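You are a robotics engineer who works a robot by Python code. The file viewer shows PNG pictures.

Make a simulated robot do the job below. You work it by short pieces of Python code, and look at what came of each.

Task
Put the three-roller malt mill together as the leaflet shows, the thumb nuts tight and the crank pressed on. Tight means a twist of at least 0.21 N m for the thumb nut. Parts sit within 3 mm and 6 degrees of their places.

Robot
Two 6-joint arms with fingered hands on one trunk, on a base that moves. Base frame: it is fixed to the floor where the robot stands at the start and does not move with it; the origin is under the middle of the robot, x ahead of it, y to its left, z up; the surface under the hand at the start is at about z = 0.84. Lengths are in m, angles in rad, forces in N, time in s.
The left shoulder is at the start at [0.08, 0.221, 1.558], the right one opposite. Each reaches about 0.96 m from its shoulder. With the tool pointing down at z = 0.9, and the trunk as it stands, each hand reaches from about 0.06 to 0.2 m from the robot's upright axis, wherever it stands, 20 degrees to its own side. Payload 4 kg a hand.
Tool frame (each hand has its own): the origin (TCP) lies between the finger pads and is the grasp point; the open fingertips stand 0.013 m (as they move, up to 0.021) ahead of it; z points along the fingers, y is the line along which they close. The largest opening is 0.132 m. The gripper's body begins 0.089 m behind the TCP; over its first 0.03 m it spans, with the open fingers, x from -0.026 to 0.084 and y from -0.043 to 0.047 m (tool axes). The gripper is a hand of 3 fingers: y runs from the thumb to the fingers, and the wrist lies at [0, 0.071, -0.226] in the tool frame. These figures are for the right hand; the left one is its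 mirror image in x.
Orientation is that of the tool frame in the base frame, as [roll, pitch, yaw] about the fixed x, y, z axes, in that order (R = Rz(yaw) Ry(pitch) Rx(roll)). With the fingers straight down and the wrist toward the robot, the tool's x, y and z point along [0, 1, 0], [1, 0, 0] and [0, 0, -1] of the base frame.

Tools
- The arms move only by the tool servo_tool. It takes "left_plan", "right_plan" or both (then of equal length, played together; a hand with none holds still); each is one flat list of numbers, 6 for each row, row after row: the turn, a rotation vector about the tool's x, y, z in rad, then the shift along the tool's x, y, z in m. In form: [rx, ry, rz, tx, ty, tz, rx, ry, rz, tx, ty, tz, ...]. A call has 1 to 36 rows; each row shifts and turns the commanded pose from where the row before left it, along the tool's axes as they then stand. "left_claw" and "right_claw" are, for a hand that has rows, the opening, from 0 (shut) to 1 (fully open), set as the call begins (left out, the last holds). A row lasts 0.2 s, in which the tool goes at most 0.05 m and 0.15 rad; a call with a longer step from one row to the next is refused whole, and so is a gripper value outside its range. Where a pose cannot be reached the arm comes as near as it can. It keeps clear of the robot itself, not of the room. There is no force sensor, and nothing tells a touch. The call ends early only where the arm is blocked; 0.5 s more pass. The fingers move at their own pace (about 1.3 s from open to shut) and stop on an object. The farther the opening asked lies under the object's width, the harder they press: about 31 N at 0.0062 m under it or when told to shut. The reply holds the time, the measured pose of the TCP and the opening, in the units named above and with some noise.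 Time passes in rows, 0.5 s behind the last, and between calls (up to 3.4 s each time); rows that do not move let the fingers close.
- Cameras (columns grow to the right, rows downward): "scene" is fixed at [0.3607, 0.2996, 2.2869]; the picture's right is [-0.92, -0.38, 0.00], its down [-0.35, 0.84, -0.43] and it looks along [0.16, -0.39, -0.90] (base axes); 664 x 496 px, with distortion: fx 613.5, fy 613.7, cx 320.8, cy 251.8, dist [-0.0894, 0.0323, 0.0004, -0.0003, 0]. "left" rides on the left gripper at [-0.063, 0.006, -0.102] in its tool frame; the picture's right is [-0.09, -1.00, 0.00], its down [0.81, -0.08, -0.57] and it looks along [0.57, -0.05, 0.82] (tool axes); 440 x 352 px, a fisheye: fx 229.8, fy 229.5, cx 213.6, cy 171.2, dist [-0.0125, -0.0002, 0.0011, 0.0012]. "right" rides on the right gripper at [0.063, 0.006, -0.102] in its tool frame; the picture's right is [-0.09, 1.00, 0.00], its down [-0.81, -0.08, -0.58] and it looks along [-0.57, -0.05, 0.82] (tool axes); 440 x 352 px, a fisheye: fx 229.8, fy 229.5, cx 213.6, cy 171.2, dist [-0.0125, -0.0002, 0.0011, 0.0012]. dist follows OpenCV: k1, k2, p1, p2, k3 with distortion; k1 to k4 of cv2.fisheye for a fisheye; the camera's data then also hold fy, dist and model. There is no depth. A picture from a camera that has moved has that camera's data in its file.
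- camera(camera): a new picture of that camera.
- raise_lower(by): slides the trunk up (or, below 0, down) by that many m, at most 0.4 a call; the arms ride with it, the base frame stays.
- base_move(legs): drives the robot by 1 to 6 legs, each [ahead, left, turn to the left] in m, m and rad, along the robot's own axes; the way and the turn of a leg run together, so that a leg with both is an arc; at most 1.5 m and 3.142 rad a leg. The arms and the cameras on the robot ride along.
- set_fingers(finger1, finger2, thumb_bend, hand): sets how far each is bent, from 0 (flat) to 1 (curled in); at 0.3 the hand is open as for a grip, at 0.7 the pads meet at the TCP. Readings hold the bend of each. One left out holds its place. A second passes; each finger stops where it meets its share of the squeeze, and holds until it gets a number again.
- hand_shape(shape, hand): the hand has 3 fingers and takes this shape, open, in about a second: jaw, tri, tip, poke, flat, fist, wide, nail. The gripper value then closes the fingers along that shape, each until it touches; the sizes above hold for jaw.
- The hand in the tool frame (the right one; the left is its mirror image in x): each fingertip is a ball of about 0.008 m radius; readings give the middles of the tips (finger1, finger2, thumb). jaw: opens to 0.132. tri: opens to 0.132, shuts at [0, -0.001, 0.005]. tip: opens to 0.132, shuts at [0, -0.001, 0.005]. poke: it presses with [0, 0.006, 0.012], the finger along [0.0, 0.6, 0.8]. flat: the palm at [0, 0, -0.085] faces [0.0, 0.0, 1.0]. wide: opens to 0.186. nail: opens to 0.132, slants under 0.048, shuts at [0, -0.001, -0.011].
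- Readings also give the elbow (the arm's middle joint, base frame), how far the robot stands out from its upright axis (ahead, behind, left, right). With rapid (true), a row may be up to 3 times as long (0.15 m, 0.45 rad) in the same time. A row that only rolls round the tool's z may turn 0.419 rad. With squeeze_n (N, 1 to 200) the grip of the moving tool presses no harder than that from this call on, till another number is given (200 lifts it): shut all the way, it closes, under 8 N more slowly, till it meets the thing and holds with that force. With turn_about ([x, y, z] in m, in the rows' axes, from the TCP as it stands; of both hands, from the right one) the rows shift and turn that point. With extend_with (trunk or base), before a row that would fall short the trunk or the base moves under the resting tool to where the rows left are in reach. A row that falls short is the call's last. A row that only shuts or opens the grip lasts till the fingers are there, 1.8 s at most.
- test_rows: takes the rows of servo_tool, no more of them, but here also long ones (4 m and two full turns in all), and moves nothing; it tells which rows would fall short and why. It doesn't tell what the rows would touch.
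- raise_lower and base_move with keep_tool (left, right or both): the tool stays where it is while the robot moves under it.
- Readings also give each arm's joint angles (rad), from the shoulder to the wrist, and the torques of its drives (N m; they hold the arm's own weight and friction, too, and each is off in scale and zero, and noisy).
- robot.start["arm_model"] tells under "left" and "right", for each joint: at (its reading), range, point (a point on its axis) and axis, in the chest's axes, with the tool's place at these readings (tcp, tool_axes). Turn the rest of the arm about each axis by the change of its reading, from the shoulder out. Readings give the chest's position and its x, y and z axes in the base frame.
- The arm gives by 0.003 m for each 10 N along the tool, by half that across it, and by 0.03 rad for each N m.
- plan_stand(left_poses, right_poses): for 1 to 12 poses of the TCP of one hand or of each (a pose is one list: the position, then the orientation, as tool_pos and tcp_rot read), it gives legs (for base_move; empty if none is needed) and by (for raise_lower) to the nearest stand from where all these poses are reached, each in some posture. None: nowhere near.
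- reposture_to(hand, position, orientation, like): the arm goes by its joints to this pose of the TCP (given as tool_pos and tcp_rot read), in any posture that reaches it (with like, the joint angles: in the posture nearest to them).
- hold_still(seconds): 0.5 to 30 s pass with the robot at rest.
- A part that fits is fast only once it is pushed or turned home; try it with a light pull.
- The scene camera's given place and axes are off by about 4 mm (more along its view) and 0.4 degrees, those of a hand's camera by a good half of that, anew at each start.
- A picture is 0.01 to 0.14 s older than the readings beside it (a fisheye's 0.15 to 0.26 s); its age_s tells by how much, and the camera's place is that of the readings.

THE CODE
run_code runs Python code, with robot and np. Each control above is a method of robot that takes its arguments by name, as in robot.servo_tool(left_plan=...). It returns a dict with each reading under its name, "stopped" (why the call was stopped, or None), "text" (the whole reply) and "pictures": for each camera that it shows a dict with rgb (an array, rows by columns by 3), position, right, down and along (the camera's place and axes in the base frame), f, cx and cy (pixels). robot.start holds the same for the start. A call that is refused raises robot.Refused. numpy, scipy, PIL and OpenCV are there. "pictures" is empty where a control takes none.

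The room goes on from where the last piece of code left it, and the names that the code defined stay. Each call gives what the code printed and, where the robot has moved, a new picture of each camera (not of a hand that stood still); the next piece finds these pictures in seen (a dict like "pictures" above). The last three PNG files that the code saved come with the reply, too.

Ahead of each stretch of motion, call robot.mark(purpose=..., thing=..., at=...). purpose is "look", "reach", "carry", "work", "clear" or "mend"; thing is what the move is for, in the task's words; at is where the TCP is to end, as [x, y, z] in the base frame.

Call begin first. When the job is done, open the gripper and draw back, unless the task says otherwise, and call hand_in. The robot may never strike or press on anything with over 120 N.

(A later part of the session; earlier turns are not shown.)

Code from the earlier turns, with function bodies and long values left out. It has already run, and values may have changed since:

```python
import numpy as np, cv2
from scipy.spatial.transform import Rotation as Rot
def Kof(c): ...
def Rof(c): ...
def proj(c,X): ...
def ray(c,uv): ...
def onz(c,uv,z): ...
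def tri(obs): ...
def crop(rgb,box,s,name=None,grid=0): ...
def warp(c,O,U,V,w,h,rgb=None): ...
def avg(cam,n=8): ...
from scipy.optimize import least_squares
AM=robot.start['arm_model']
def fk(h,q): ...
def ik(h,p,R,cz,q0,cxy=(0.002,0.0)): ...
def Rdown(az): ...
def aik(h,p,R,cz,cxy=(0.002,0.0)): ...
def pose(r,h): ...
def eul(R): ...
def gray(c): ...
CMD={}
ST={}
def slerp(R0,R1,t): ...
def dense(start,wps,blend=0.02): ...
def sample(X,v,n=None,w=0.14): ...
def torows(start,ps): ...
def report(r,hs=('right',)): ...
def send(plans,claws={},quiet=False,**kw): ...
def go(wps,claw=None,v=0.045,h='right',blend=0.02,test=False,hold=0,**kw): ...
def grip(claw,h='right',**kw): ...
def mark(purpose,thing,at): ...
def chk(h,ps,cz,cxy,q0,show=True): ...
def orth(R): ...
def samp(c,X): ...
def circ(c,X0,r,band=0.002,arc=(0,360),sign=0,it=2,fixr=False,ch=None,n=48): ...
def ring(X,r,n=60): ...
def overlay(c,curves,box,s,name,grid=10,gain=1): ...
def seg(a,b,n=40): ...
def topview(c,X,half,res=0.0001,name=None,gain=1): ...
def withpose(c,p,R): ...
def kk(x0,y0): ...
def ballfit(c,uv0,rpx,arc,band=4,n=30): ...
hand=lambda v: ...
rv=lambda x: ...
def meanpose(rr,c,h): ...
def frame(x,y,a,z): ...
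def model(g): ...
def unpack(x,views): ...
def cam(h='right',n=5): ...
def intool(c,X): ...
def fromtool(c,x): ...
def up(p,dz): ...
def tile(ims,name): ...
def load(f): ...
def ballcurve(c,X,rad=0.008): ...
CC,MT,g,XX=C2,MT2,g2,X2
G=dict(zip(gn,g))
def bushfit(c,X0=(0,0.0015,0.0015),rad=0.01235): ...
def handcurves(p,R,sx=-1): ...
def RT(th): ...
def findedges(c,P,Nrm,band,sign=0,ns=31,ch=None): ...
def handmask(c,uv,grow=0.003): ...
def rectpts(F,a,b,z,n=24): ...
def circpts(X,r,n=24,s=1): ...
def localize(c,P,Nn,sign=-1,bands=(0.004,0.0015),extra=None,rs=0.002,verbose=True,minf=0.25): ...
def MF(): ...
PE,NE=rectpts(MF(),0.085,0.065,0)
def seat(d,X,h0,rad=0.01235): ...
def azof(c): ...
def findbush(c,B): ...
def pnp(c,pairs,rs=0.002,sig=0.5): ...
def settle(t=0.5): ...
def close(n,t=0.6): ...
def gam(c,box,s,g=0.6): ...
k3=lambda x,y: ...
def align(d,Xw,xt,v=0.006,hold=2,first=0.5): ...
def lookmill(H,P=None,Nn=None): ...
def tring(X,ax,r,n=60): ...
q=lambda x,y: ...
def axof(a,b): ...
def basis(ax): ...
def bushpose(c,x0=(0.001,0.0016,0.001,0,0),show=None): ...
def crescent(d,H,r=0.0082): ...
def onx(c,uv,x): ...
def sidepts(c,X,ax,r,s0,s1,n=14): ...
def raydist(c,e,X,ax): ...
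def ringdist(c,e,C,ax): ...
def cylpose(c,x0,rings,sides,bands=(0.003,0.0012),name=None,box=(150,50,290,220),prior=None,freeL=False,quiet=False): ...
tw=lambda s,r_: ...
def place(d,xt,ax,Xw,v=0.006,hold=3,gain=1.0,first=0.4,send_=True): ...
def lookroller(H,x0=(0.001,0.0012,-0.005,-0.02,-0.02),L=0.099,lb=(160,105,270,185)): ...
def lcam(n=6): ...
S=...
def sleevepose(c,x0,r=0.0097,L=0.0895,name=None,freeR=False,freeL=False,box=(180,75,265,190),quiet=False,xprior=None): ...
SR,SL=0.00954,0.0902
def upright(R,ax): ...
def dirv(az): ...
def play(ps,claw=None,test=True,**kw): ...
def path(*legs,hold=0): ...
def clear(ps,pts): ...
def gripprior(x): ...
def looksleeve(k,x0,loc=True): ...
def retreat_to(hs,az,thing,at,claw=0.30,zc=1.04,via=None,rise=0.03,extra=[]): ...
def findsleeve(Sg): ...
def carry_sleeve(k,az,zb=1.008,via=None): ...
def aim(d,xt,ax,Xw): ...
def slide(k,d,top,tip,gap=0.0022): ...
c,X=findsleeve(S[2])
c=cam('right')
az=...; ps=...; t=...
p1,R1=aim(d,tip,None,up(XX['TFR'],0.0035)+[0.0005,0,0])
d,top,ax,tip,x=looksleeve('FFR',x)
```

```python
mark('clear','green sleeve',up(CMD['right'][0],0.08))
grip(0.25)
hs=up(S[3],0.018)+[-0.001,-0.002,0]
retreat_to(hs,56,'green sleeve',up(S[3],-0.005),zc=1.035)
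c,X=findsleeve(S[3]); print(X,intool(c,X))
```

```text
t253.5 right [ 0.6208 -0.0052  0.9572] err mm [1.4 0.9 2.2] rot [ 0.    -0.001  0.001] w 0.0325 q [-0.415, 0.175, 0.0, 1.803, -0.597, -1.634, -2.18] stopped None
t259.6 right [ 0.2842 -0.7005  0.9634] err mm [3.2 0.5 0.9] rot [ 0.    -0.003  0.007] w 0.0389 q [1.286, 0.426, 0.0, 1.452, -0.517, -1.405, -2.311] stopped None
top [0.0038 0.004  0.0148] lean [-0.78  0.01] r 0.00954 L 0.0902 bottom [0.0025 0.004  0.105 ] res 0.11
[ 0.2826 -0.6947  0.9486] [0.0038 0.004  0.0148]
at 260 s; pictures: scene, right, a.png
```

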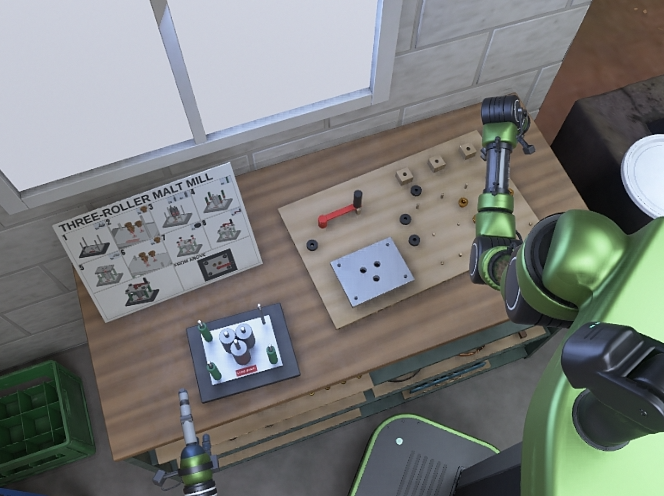

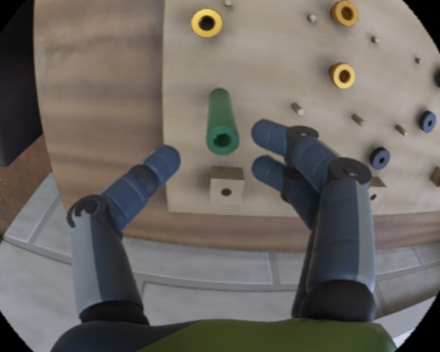

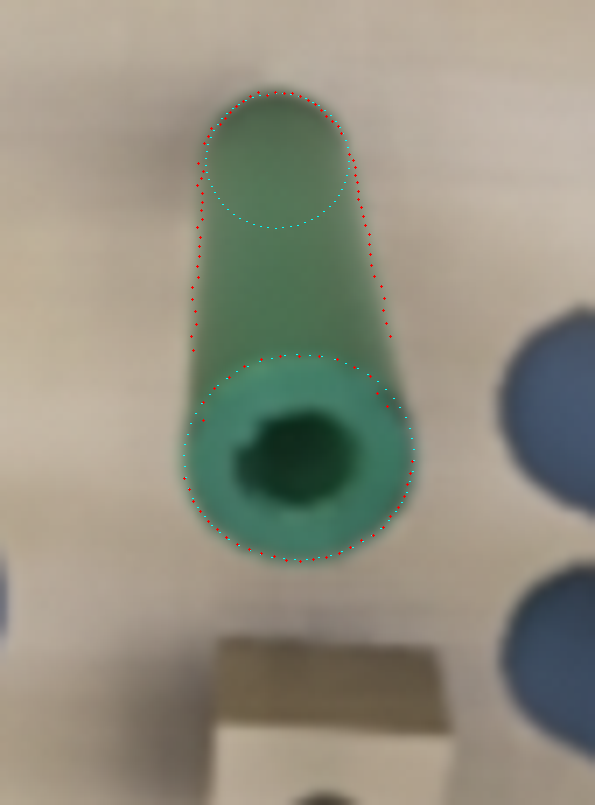

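```python
X=onz(c,proj(c,X),0.9452); print(X,intool(c,X))
align(c,X,[0.0002,0.003,-0.005],v=0.012,hold=0)
close(12)
c=cam('right')
top,ax,tip,x=sleevepose(c,(0.0003,0.004,-0.005,0,-0.03),SR,SL,name='a.png'); x=x[:5]
for az in (135,145,150,160):
    ps=carry_sleeve('TBR',az,zb=1.012); t=robot.test_rows(right_plan=torows(CMD['right'],ps))['text']; print(az,len(ps),t[:300])
    if 'every row' in t: break
if 'every row' in t and abs(x[3:]).max()<0.09:
    mark('carry','green sleeve',up(XX['FBR'],0.085)); play(ps)
    d,top,ax,tip,x=looksleeve('TBR',x)
```

```text
[ 0.2841 -0.6957  0.9452] [0.002  0.0039 0.0182]
move mm [ -0.9   1.8 -23.2]
t260.7 right [ 0.2818 -0.6992  0.9404] err mm [1.7 0.  1.1] rot [ 0.    -0.003  0.007] w 0.0389 q [1.288, 0.41, 0.0, 1.41, -0.522, -1.354, -2.283] stopped None
w 0.0112 [[0.012, 0.0123, 0.0054], [-0.0122, 0.012, 0.005], [0.0, -0.0138, 0.0034]]
top [ 0.0017  0.0018 -0.0091] lean [-0.73 -1.01] r 0.00954 L 0.0902 bottom [0.0006 0.0002 0.0811] res 0.08
135 26 every row is in reach
right fingertips at the last pose, as now bent (base frame): [[0.662, -0.08, 1.081], [0.679, -0.063, 1.08], [0.689, -0.09, 1.082]]
t268.9 right [ 0.6787 -0.0792  1.085 ] err mm [-0.3  1.3  1.8] rot [-0.003 -0.003 -0.001] w 0.0113 q [-0.229, 0.405, 0.0, 1.873, -0.593, -1.826, -2.423] stopped None
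localize: n 39 shift mm [-0.9  0.4 -0.6] rot [ 0.0001  0.0001 -0.0008] bias px 0.02 res 0.14 true-cmd mm [-0.7  1.6  1.1] rot [-0.004 -0.003 -0.002]
top [ 0.0016  0.0018 -0.0089] lean [-1.4  -3.06] r 0.00954 L 0.0902 bottom [-0.0006 -0.003   0.0811] res 0.15
bottom - rod top mm [2.7 0.6 5.8] lean world deg [ 2.11 -1.21]
at 269 s; pictures: scene, right, a.png
```

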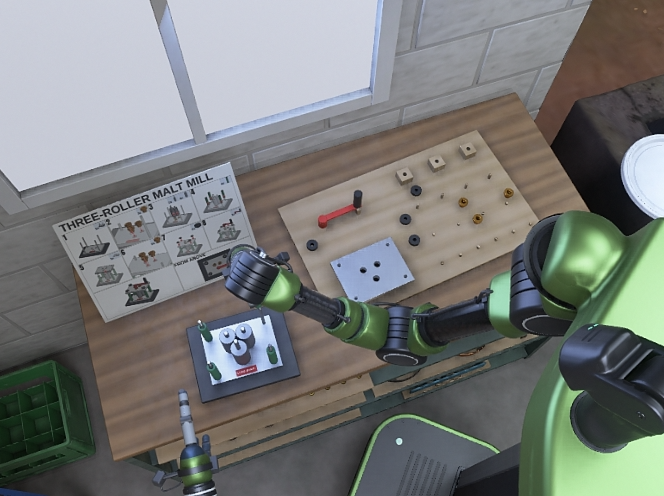

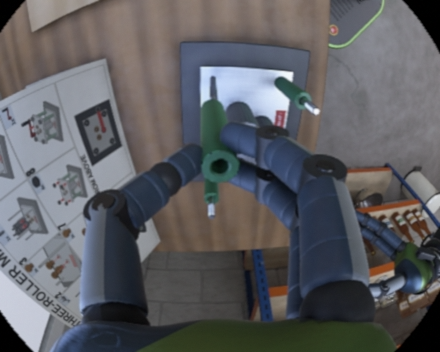

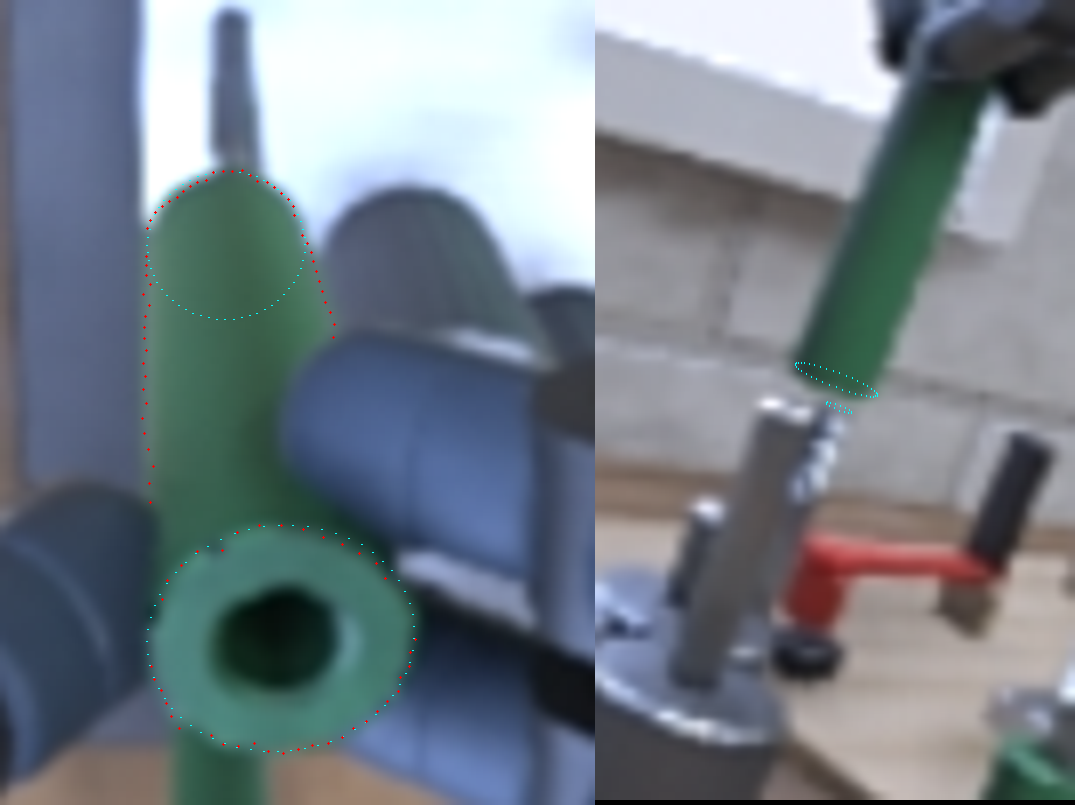

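```python
p1,R1=aim(d,tip,None,up(XX['TBR'],0.0035)+[0.0007,0,0])
play(path(([(p1,R1),(up(p1,-0.013),R1)],0.004,0.001),hold=2))
d,top,ax,tip,x=looksleeve('TBR',x)
```

```text
t270.6 right [ 0.6779 -0.0804  1.07  ] err mm [0.9 0.7 2. ] rot [-0.003 -0.003 -0.001] w 0.0111 q [-0.227, 0.38, 0.0, 1.862, -0.586, -1.796, -2.405] stopped None
localize: n 45 shift mm [-1.3 -1.  -0. ] rot [-0.     -0.0002  0.0007] bias px 0.05 res 0.14 true-cmd mm [-0.7 -0.3  1.5] rot [-0.004 -0.003  0.   ]
top [ 0.0017  0.0015 -0.0089] lean [-1.99 -1.88] r 0.00954 L 0.0902 bottom [-0.0015 -0.0015  0.0812] res 0.17
bottom - rod top mm [ 0.1 -0.2 -9.1] lean world deg [1.66 0.03]
at 271 s; pictures: scene, right, a.png
```

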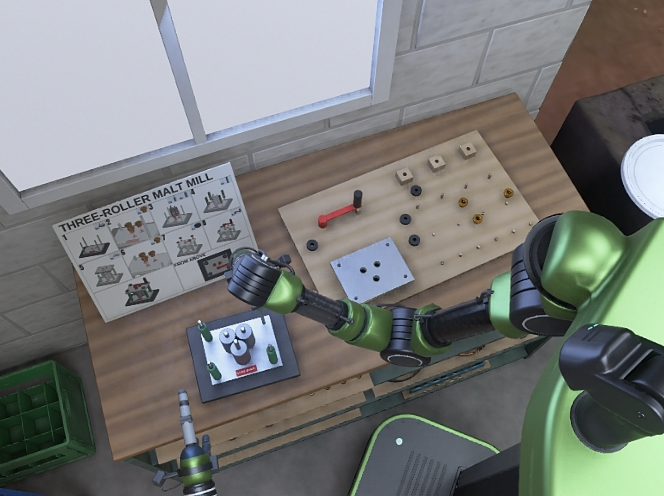

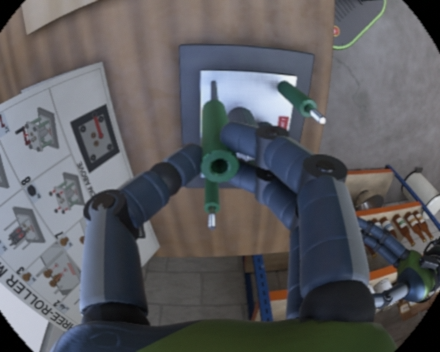

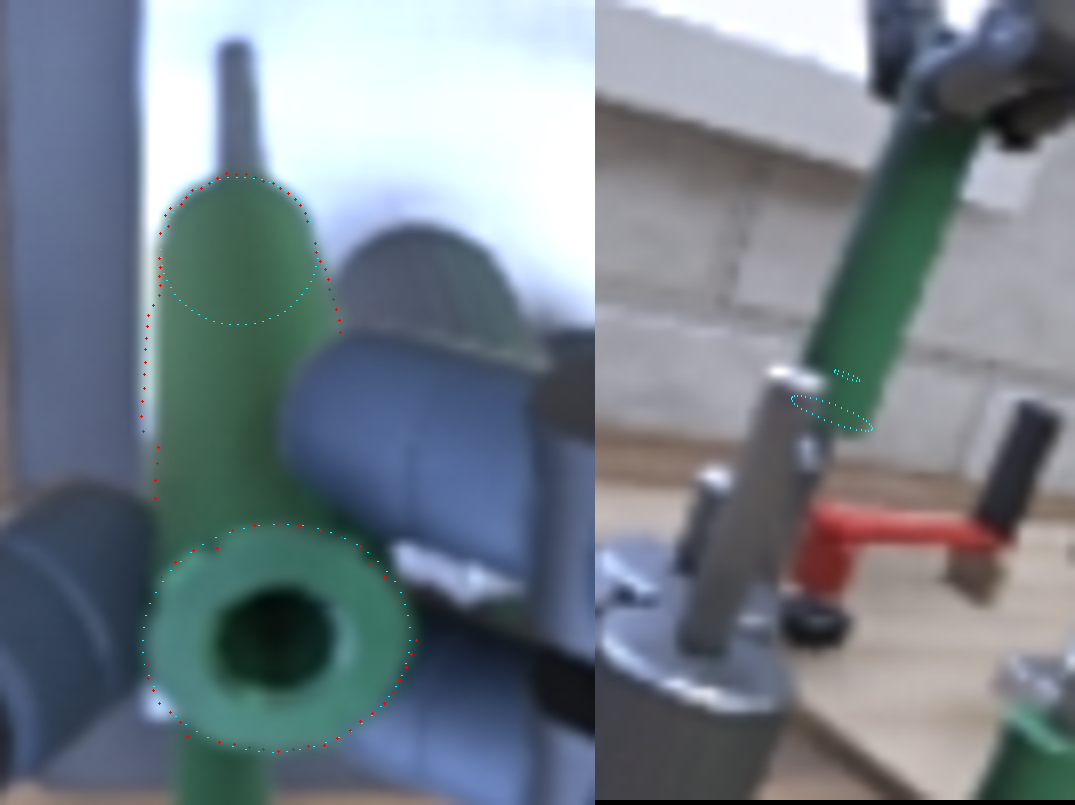

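```python
slide('BR',d,top,tip,gap=0.0015)
d,top,ax,tip,x=looksleeve('FBR',x)
print({k:v for k,v in XX.items() if k[0] in 'phc'}); print(G); print(list(CC.keys()))
```

```text
slide [ 2.1  0.2 -0. ] -0.11352637009616273
t273.0 right [ 0.6792 -0.0811  0.9571] err mm [ 0.2 -0.2  2.7] rot [-0.004 -0.003 -0.001] w 0.0109 q [-0.223, 0.267, 0.0, 1.67, -0.569, -1.541, -2.241] stopped None
localize: n 44 shift mm [-0.9 -0.6  2.3] rot [0.     0.0002 0.0015] bias px -0.02 res 0.10 true-cmd mm [-1.1 -1.2  5. ] rot [-0.005 -0.002  0.001]
top [ 0.0008  0.0016 -0.0075] lean [-1.97 -0.31] r 0.00954 L 0.0902 bottom [-0.0023  0.0011  0.0826] res 0.31
bottom - rod top mm [0.5 1.4 3.5] lean world deg [0.49 1.08]
{'cFL': array([ 0.4912, -0.1958,  0.8883]), 'pFL': array([ 0.4922, -0.2197,  0.8883]), 'cFR': array([ 0.3756, -0.3201,  0.8883]), 'pFR': array([ 0.3995, -0.3194,  0.8883]), 'cBL': array([ 0.5865, -0.2844,  0.8883]), 'pBL': array([ 0.5627, -0.2852,  0.8883]), 'cBR': array([ 0.4709, -0.4087,  0.8883]), 'pBR': array([ 0.47  , -0.3849,  0.8883]), 'hF': array([ 0.4642, -0.2865,  0.8883]), 'hL': array([ 0.5024, -0.2955,  0.8883]), 'hR': array([ 0.4758, -0.324 ,  0.8883])}
{'mx': np.float64(0.6996544468294453), 'my': np.float64(-0.0011843126938163306), 'ma': np.float64(3.8176979287667354), 'mz': np.float64(0.873242870457118), 'ra': np.float64(0.0680820602761708), 'rb': np.float64(0.048099237207193106), 'rh': np.float64(0.12411838587008818), 'hx': np.float64(0.019469342824651435), 'hyb': np.float64(0.0109439771688569), 'hyf': np.float64(-0.023108176332783194), 'pa': np.float64(0.08489379125828501), 'pb': np.float64(0.06505687716770725), 'ba': np.float64(0.11856331877464812), 'bb': np.float64(0.09348065706945986), 'bh': np.float64(-0.015383793721896528), 'px': np.float64(0.48108543080757543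), 'py': np.float64(-0.3022652164043011), 'pang': np.float64(3.9633888059239024), 'pz': np.float64(0.8882956787146686)}
['S', 'R0', 'R2', 'R3', 'R4', 'L0', 'L2', 'L3', 'L4', 'R6']
at 273 s; pictures: scene, right, a.png
```

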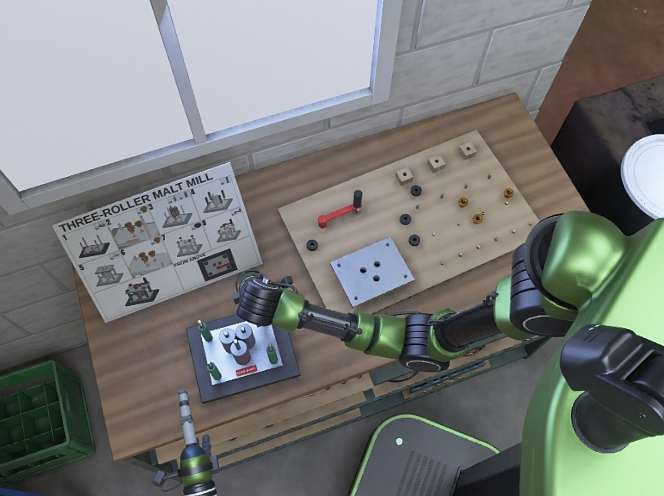

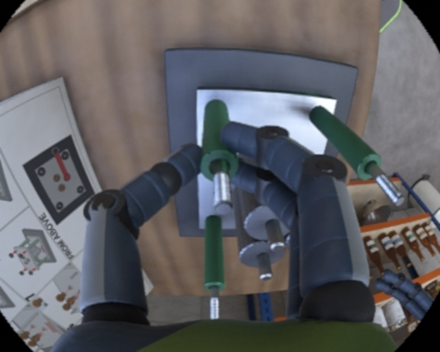

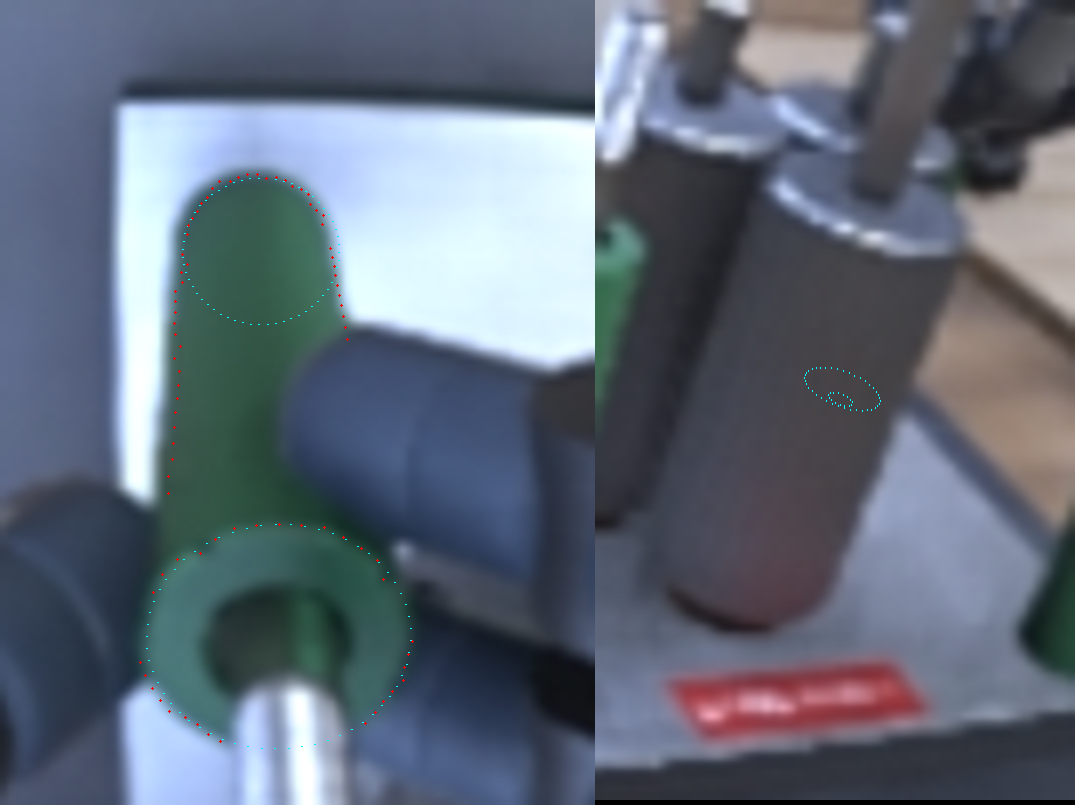

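```python
p=CMD['right'][0]
mark('clear','green sleeve',np.r_[p[:2],1.035])
grip(0.25)
play(path(([(up(p,0.03),None)],0.016,0),([(np.r_[p[:2],1.02],None),(np.r_[p[:2]+[-0.006,-0.008],1.036],Rdown(135))],0.03,0.006),hold=0))
PC=np.array([G['px'],G['py'],G['pz']]); paz=np.degrees(G['pang'])-90
mark('reach','top plate',PC)
ST['r']=robot.hand_shape(shape='wide',hand='right'); print(ST['r']['right_fingertips'],ST['r']['right_grip_width'])
c=cam('right',10); dref=localize(c,PE,NE)
overlay(dref,[ring(up(XX[k],0.107),0.0047,20) for k in('HL','HR')]+[ring(up(XX['HF'],0.139),0.0047,20)]+[ring(XX[k],0.003,16) for k in('TFL','TFR','TBL','TBR')],(170,40,400,290),4.5,'a.png',20)
t=go([(up(PC,0.06),Rdown(paz)),(PC,Rdown(paz))],test=True); print(AM['right']['range'])
```

```text
t274.3 right [ 0.6806 -0.0822  0.9564] err mm [ 1.6 -1.3  2. ] rot [-0.002 -0.002  0.   ] w 0.0337 q [-0.223, 0.267, 0.0, 1.672, -0.571, -1.539, -2.239] stopped None
t276.2 right [ 0.6729 -0.09    1.0389] err mm [-0.1 -1.1  2.9] rot [-0.005 -0.002  0.   ] w 0.0326 q [-0.216, 0.312, 0.0, 1.857, -0.579, -1.71, -2.363] stopped None
[[0.0115, 0.0994, -0.0098], [-0.0119, 0.0999, -0.0093], [0.0, -0.1025, -0.0132]] 0.1848
localize: n 62 shift mm [-1.9 -1.4  1.9] rot [ 0.0001 -0.0005  0.0025] bias px 0.62 res 0.06 true-cmd mm [-1.7 -1.6  4.4] rot [-0.005 -0.003  0.002]
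10 every row is in reach
right fingertips at the last pose, as now bent (base frame): [[0.401, -0.244, 0.9], [0.417, -0.226, 0.901], [0.557, -0.372, 0.903]]
[[-1.8675, 1.8675], [-1.15192, 2.16421], [0.0, 0.0], [0.03491, 2.56563], [-2.86234, 2.86234], [-2.00713, 2.00713], [-3.00197, 3.00197]]
at 277 s; pictures: scene, right, a.png
```

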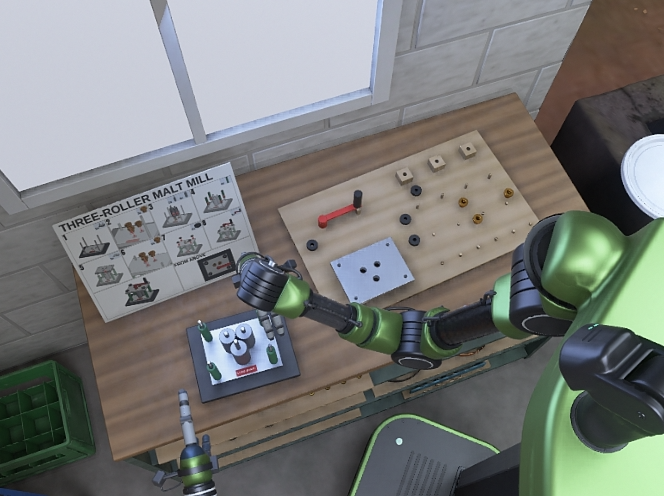

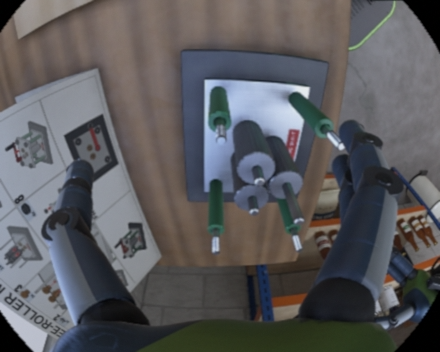

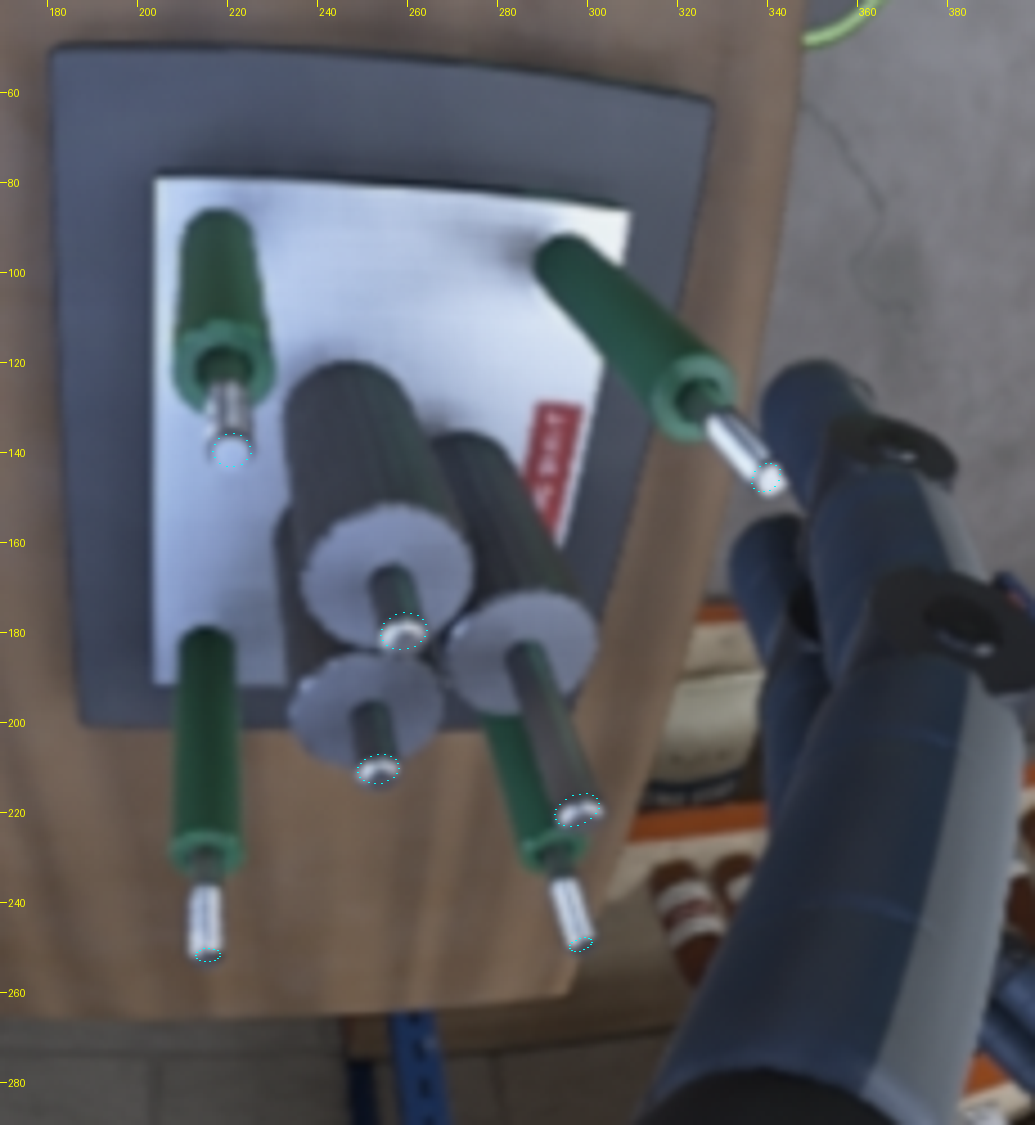

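```python
p=CMD['right'][0]; hp=up(PC,0.022)-np.array([0.001,0,0.001])
W=[(np.array([0.62,-0.15,1.04]),Rdown(135)),(up(hp,0.06)+[0.015,0.015,0],Rdown(paz)),(up(hp,0.025),Rdown(paz)),(hp,Rdown(paz))]
play(path((W,0.04,0.015),hold=3),0.86)
print(ST['r']['right_fingertips'])
c=cam('right',8)
def FP_(x=None):
    x=[G['px'],G['py'],G['pang'],G['pz']] if x is None else x
    return frame(*x)
Pp,Np=rectpts(FP_(),G['pa'],G['pb'],0)
overlay(c,[Pp]+[ring(XX[k],0.0045,24) for k in('pFL','pFR','pBL','pBR')]+[ring(XX[k],0.0082,30) for k in('hF','hL','hR')],(60,0,400,290),3.5,'a.png',20)
```

```text
t279.9 right [ 0.483  -0.3028  0.9115] err mm [ 2.9 -0.5  2.2] rot [ 0.    -0.005  0.001] w 0.1609 q [0.436, -0.255, 0.0, 2.117, -0.211, -1.19, -2.82] stopped None
[[0.0123, 0.0879, -0.0045], [-0.0116, 0.0877, -0.004], [-0.0006, -0.0895, -0.0054]]
at 280 s; pictures: scene, right, a.png
```

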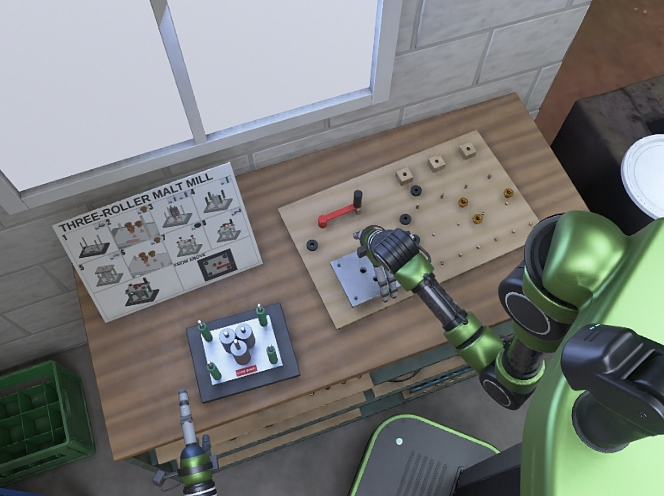

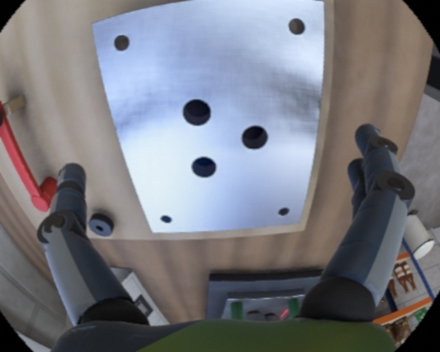

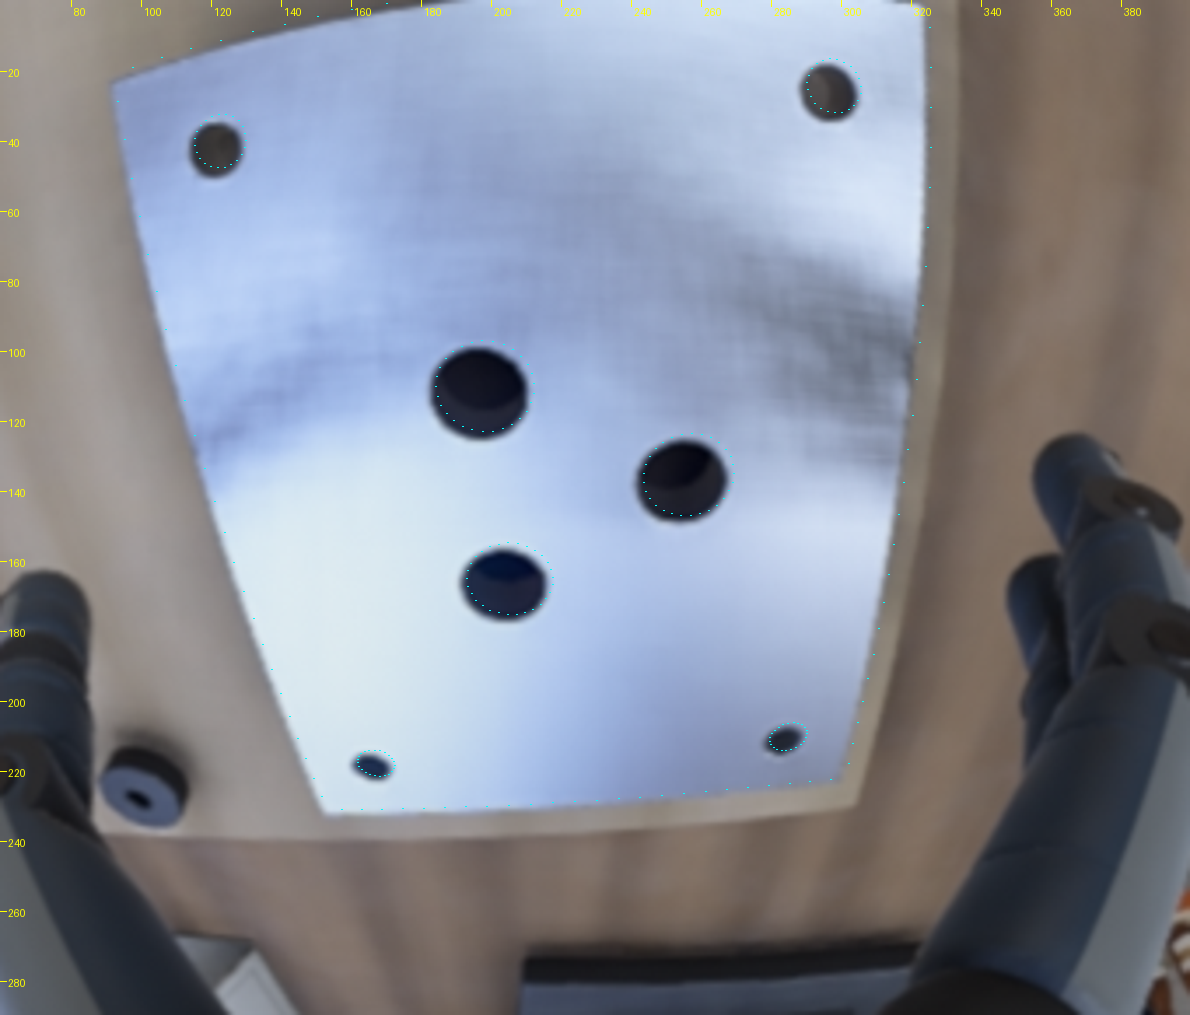

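```python
HOLES={'FL':(-G['ra'],-G['rb']),'FR':(G['ra'],-G['rb']),'BL':(-G['ra'],G['rb']),'BR':(G['ra'],G['rb']),'L':(-G['hx'],G['hyb']),'R':(G['hx'],G['hyb']),'F':(0,G['hyf'])}
R_PT=np.diag([1.,-1,-1])
def platepose(c,x0,name=None,rs=0.0047,rb=0.0082,free=False,skip=(),edges=True):
    cT=withpose(c,*MT['right']); cT['tp']=(np.zeros(3),np.eye(3)); x=np.r_[np.array(x0,float),rs,rb,0]
    def T(x): return x[:3],Rot.from_rotvec(x[3:6]).as_matrix()@R_PT
    for band in (0.003,0.0012,0.001):
        t,R=T(x); O=[]
        for k,(a,b) in HOLES.items():
            if k in skip: continue
            P,Nn=circpts([a,b,0],x[6] if len(k)==2 else x[7],20 if len(k)==2 else 28)
            e,w=findedges(cT,t+P@R.T,Nn@R.T,band,sign=1); ok=(w>0.3*np.percentile(w,70))&handmask(cT,e); O.append((k,e[ok]))
        P,Nn=rectpts(lambda a,b,z:np.array([a,b,z]),G['pa'],G['pb'],0,16)
        e,w=findedges(cT,t+P@R.T,Nn@R.T,band,sign=-1); ok=(w>0.25*np.percentile(w,70))&handmask(cT,e)&edges; eE,PEe,NEe=e[ok],P[ok],Nn[ok]
        def loc(x,e):
            t,R=T(x); o=(cT['position']-t)@R; v=ray(cT,e)@R; return o+v*(-o[2]/v[:,2])[:,None],np.linalg.norm(v*(-o[2]/v[:,2])[:,None],axis=1)
        def f(x):
            o=[]
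            for k,e in O:
                if len(e)==0: continue
                Q,D=loc(x,e); o.append((np.linalg.norm(Q[:,:2]-HOLES[k],axis=1)-(x[6] if len(k)==2 else x[7]))/D*230/0.25)
            if len(eE): Q,D=loc(x,eE); o.append((((Q-PEe)*NEe).sum(1)-x[8])/D*230/0.4)
            return np.r_[np.concatenate(o),(x[6]-rs)/0.0005,(x[7]-rb)/0.0005,x[8]/0.0003]
        s=least_squares(f,x,loss='cauchy',x_scale=[1e-3]*3+[.01]*3+[1e-4]*3); x=s.x
    t,R=T(x); print('plate in tool',t.round(4),'rot deg',np.degrees(x[3:6]).round(2),'r',x[6:].round(5),'res px %.2f'%(np.median(abs(s.fun))*.25))
    if name is not None:
        im=overlay(cT,[t+P@R.T]+[t+ring([a,b,0],x[6] if len(k)==2 else x[7],30)@R.T for k,(a,b) in HOLES.items()],(60,0,380,280),3.5,None,0)
        name.append(im) if isinstance(name,list) else im.save(name)
    return t,R,x[:6],cT
t,R,xp,cT=platepose(c,np.r_[intool(c,PC),0,0,0])
print(fromtool(c,t),np.degrees(np.arctan2(*(c['tp'][1]@R[:,0])[1::-1])))
ims=[overlay(cT,[t+ring([*HOLES[k],z],0.0082,60)@R.T for k in 'LRF' for z in (0,-0.012)],(175,90,275,185),8,None,0,gain=2.5)]; tile(ims,'a.png')
for nm,uv in (('PIP',(394,180)),('DIP',(384,145))):
    v=ray(cT,uv); print(nm,cT['position']+v*(0.021-cT['position'][0])/v[0])
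gam(c,(330,110,440,320),4).save('b.png')
```

```text
plate in tool [-0.0003  0.0011  0.0235] rot deg [-0.28 -0.03  0.1 ] r [ 0.0046  0.0082 -0.0001] res px 0.13
[ 0.4828 -0.3021  0.8883] -133.01112308765886
PIP [ 0.021   0.0647 -0.0539]
DIP [ 0.021   0.0775 -0.0296]
at 280 s; pictures: a.png, b.png
```

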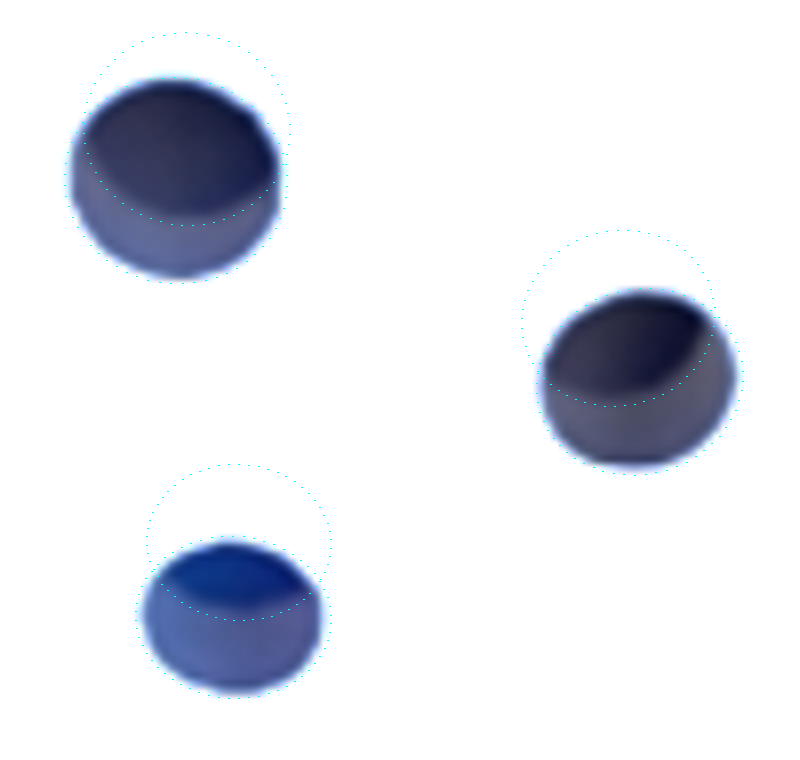

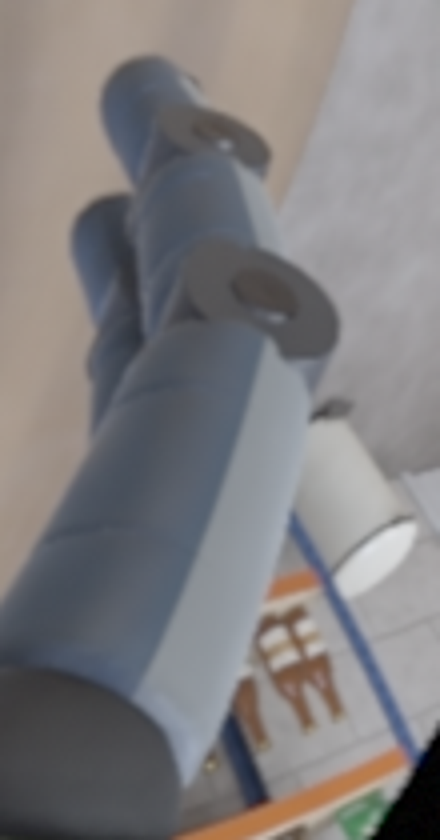

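```python
X=fromtool(c,t)
align(c,X,[0.0,-0.0005,-0.0052],v=0.012,hold=1)
r=close(60,1.0)
c=cam('right',8)
t,R,xp,cT=platepose(c,np.r_[0,0,-0.005,0,0,0],name='a.png'); print(fromtool(c,t)); print(r['right_joint torques'])
for nm,uv in (('PIP',(394,180)),):pass
```

```text
move mm [ -0.8   1.2 -28.8]
t281.4 right [ 0.4808 -0.3018  0.8823] err mm [ 1.5 -0.8  1.8] rot [ 0.    -0.005  0.001] w 0.1609 q [0.438, -0.272, 0.0, 2.044, -0.22, -1.101, -2.8] stopped None
w 0.1253 [[0.0121, 0.0692, 0.0048], [-0.0115, 0.0682, 0.0053], [-0.0001, -0.0752, 0.004]]
plate in tool [-0.0017 -0.0019 -0.0066] rot deg [-0.78 -0.15  0.02] r [ 0.0046  0.0083 -0.    ] res px 0.18
[ 0.483  -0.3012  0.8886]
[1.45, 2.14, 0.63, 7.12, -0.3, -0.04, -0.04]
at 285 s; pictures: scene, right, a.png
```

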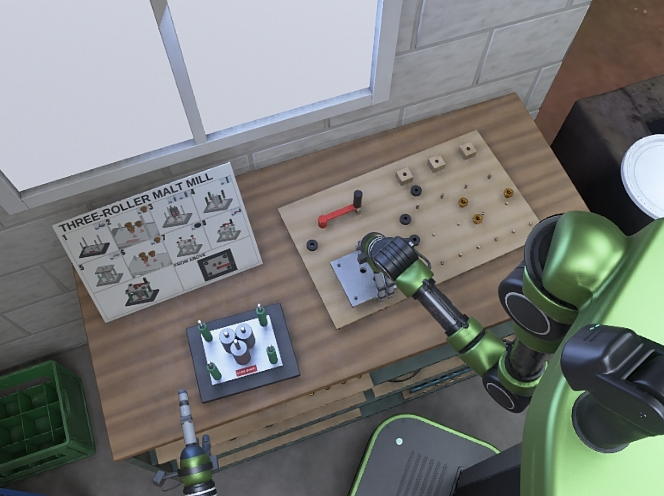

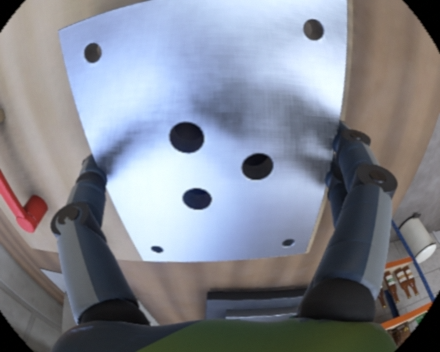

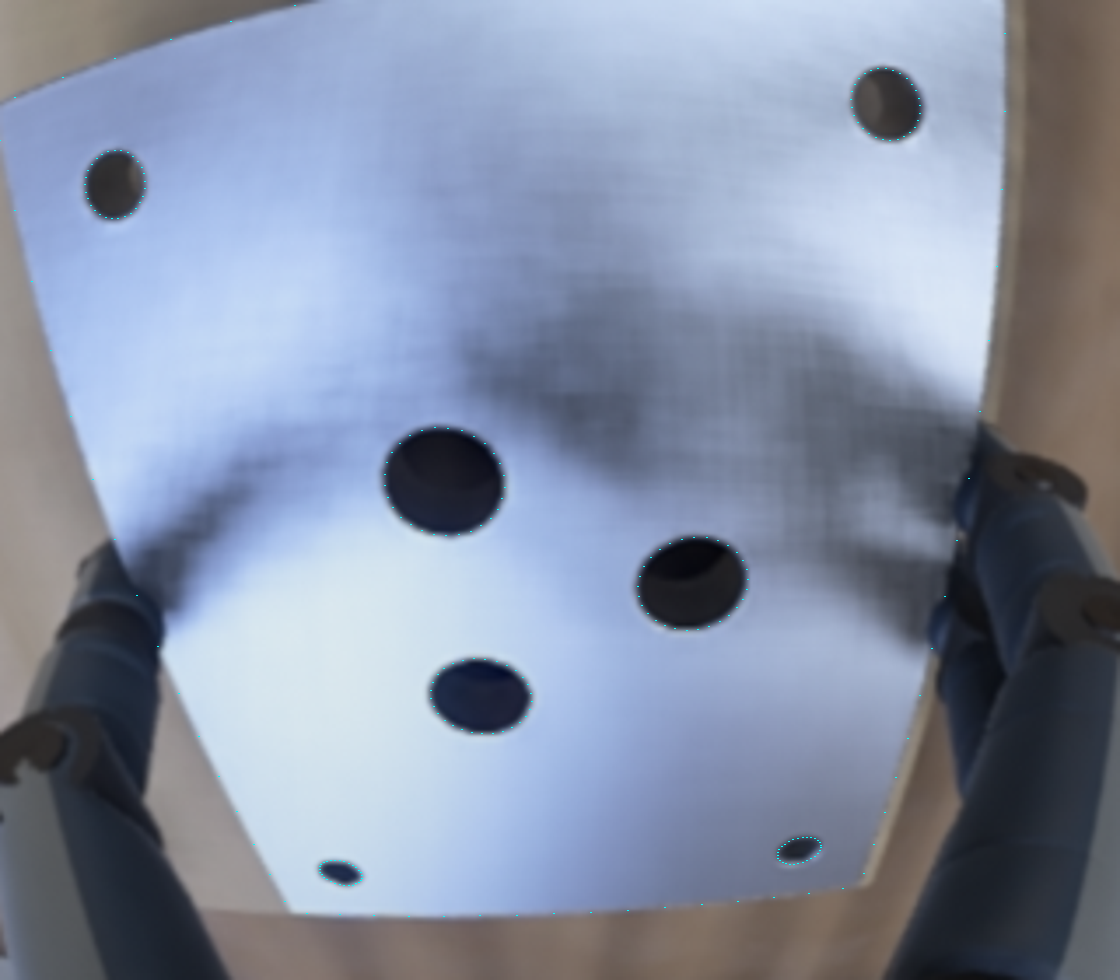

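```python
p=CMD['right'][0]
mark('carry','top plate',[G['mx'],G['my'],0.972])
go([(up(p,0.022),None)],v=0.006,hold=2)
c=cam('right',8)
t,R,xp,cT=platepose(c,xp,name='a.png'); print(fromtool(c,t),ST['r']['right_fingertips'],ST['r']['right_joint torques'])
cl=lcam(); u,v=proj(cl,fromtool(c,t)).round().astype(int)
Pq,_=rectpts(lambda a,b,z:fromtool(c,t+R@np.array([a,b,z])),G['pa'],G['pb'],0,12)
overlay(cl,[Pq,Pq-[0,0,0.015]],(u-35,v-45,u+45,v+45),10,None,0,gain=1.3).rotate(90,expand=True).save('b.png')
```

```text
t287.2 right [ 0.4802 -0.2995  0.9033] err mm [0.9 1.5 0.8] rot [-0.001 -0.005 -0.   ] w 0.1253 q [0.431, -0.269, 0.0, 2.107, -0.216, -1.168, -2.812] stopped None
plate in tool [-0.0017 -0.0021 -0.0058] rot deg [-0.6   0.36  0.12] r [ 0.0046  0.0083 -0.0001] res px 0.19
[ 0.4829 -0.3     0.9102] [[0.0121, 0.0692, 0.0048], [-0.0115, 0.0682, 0.0053], [-0.0001, -0.0752, 0.004]] [0.07, 4.95, 0.59, 11.02, -0.38, 0.68, 0.15]
at 287 s; pictures: scene, right, a.png, b.png
```

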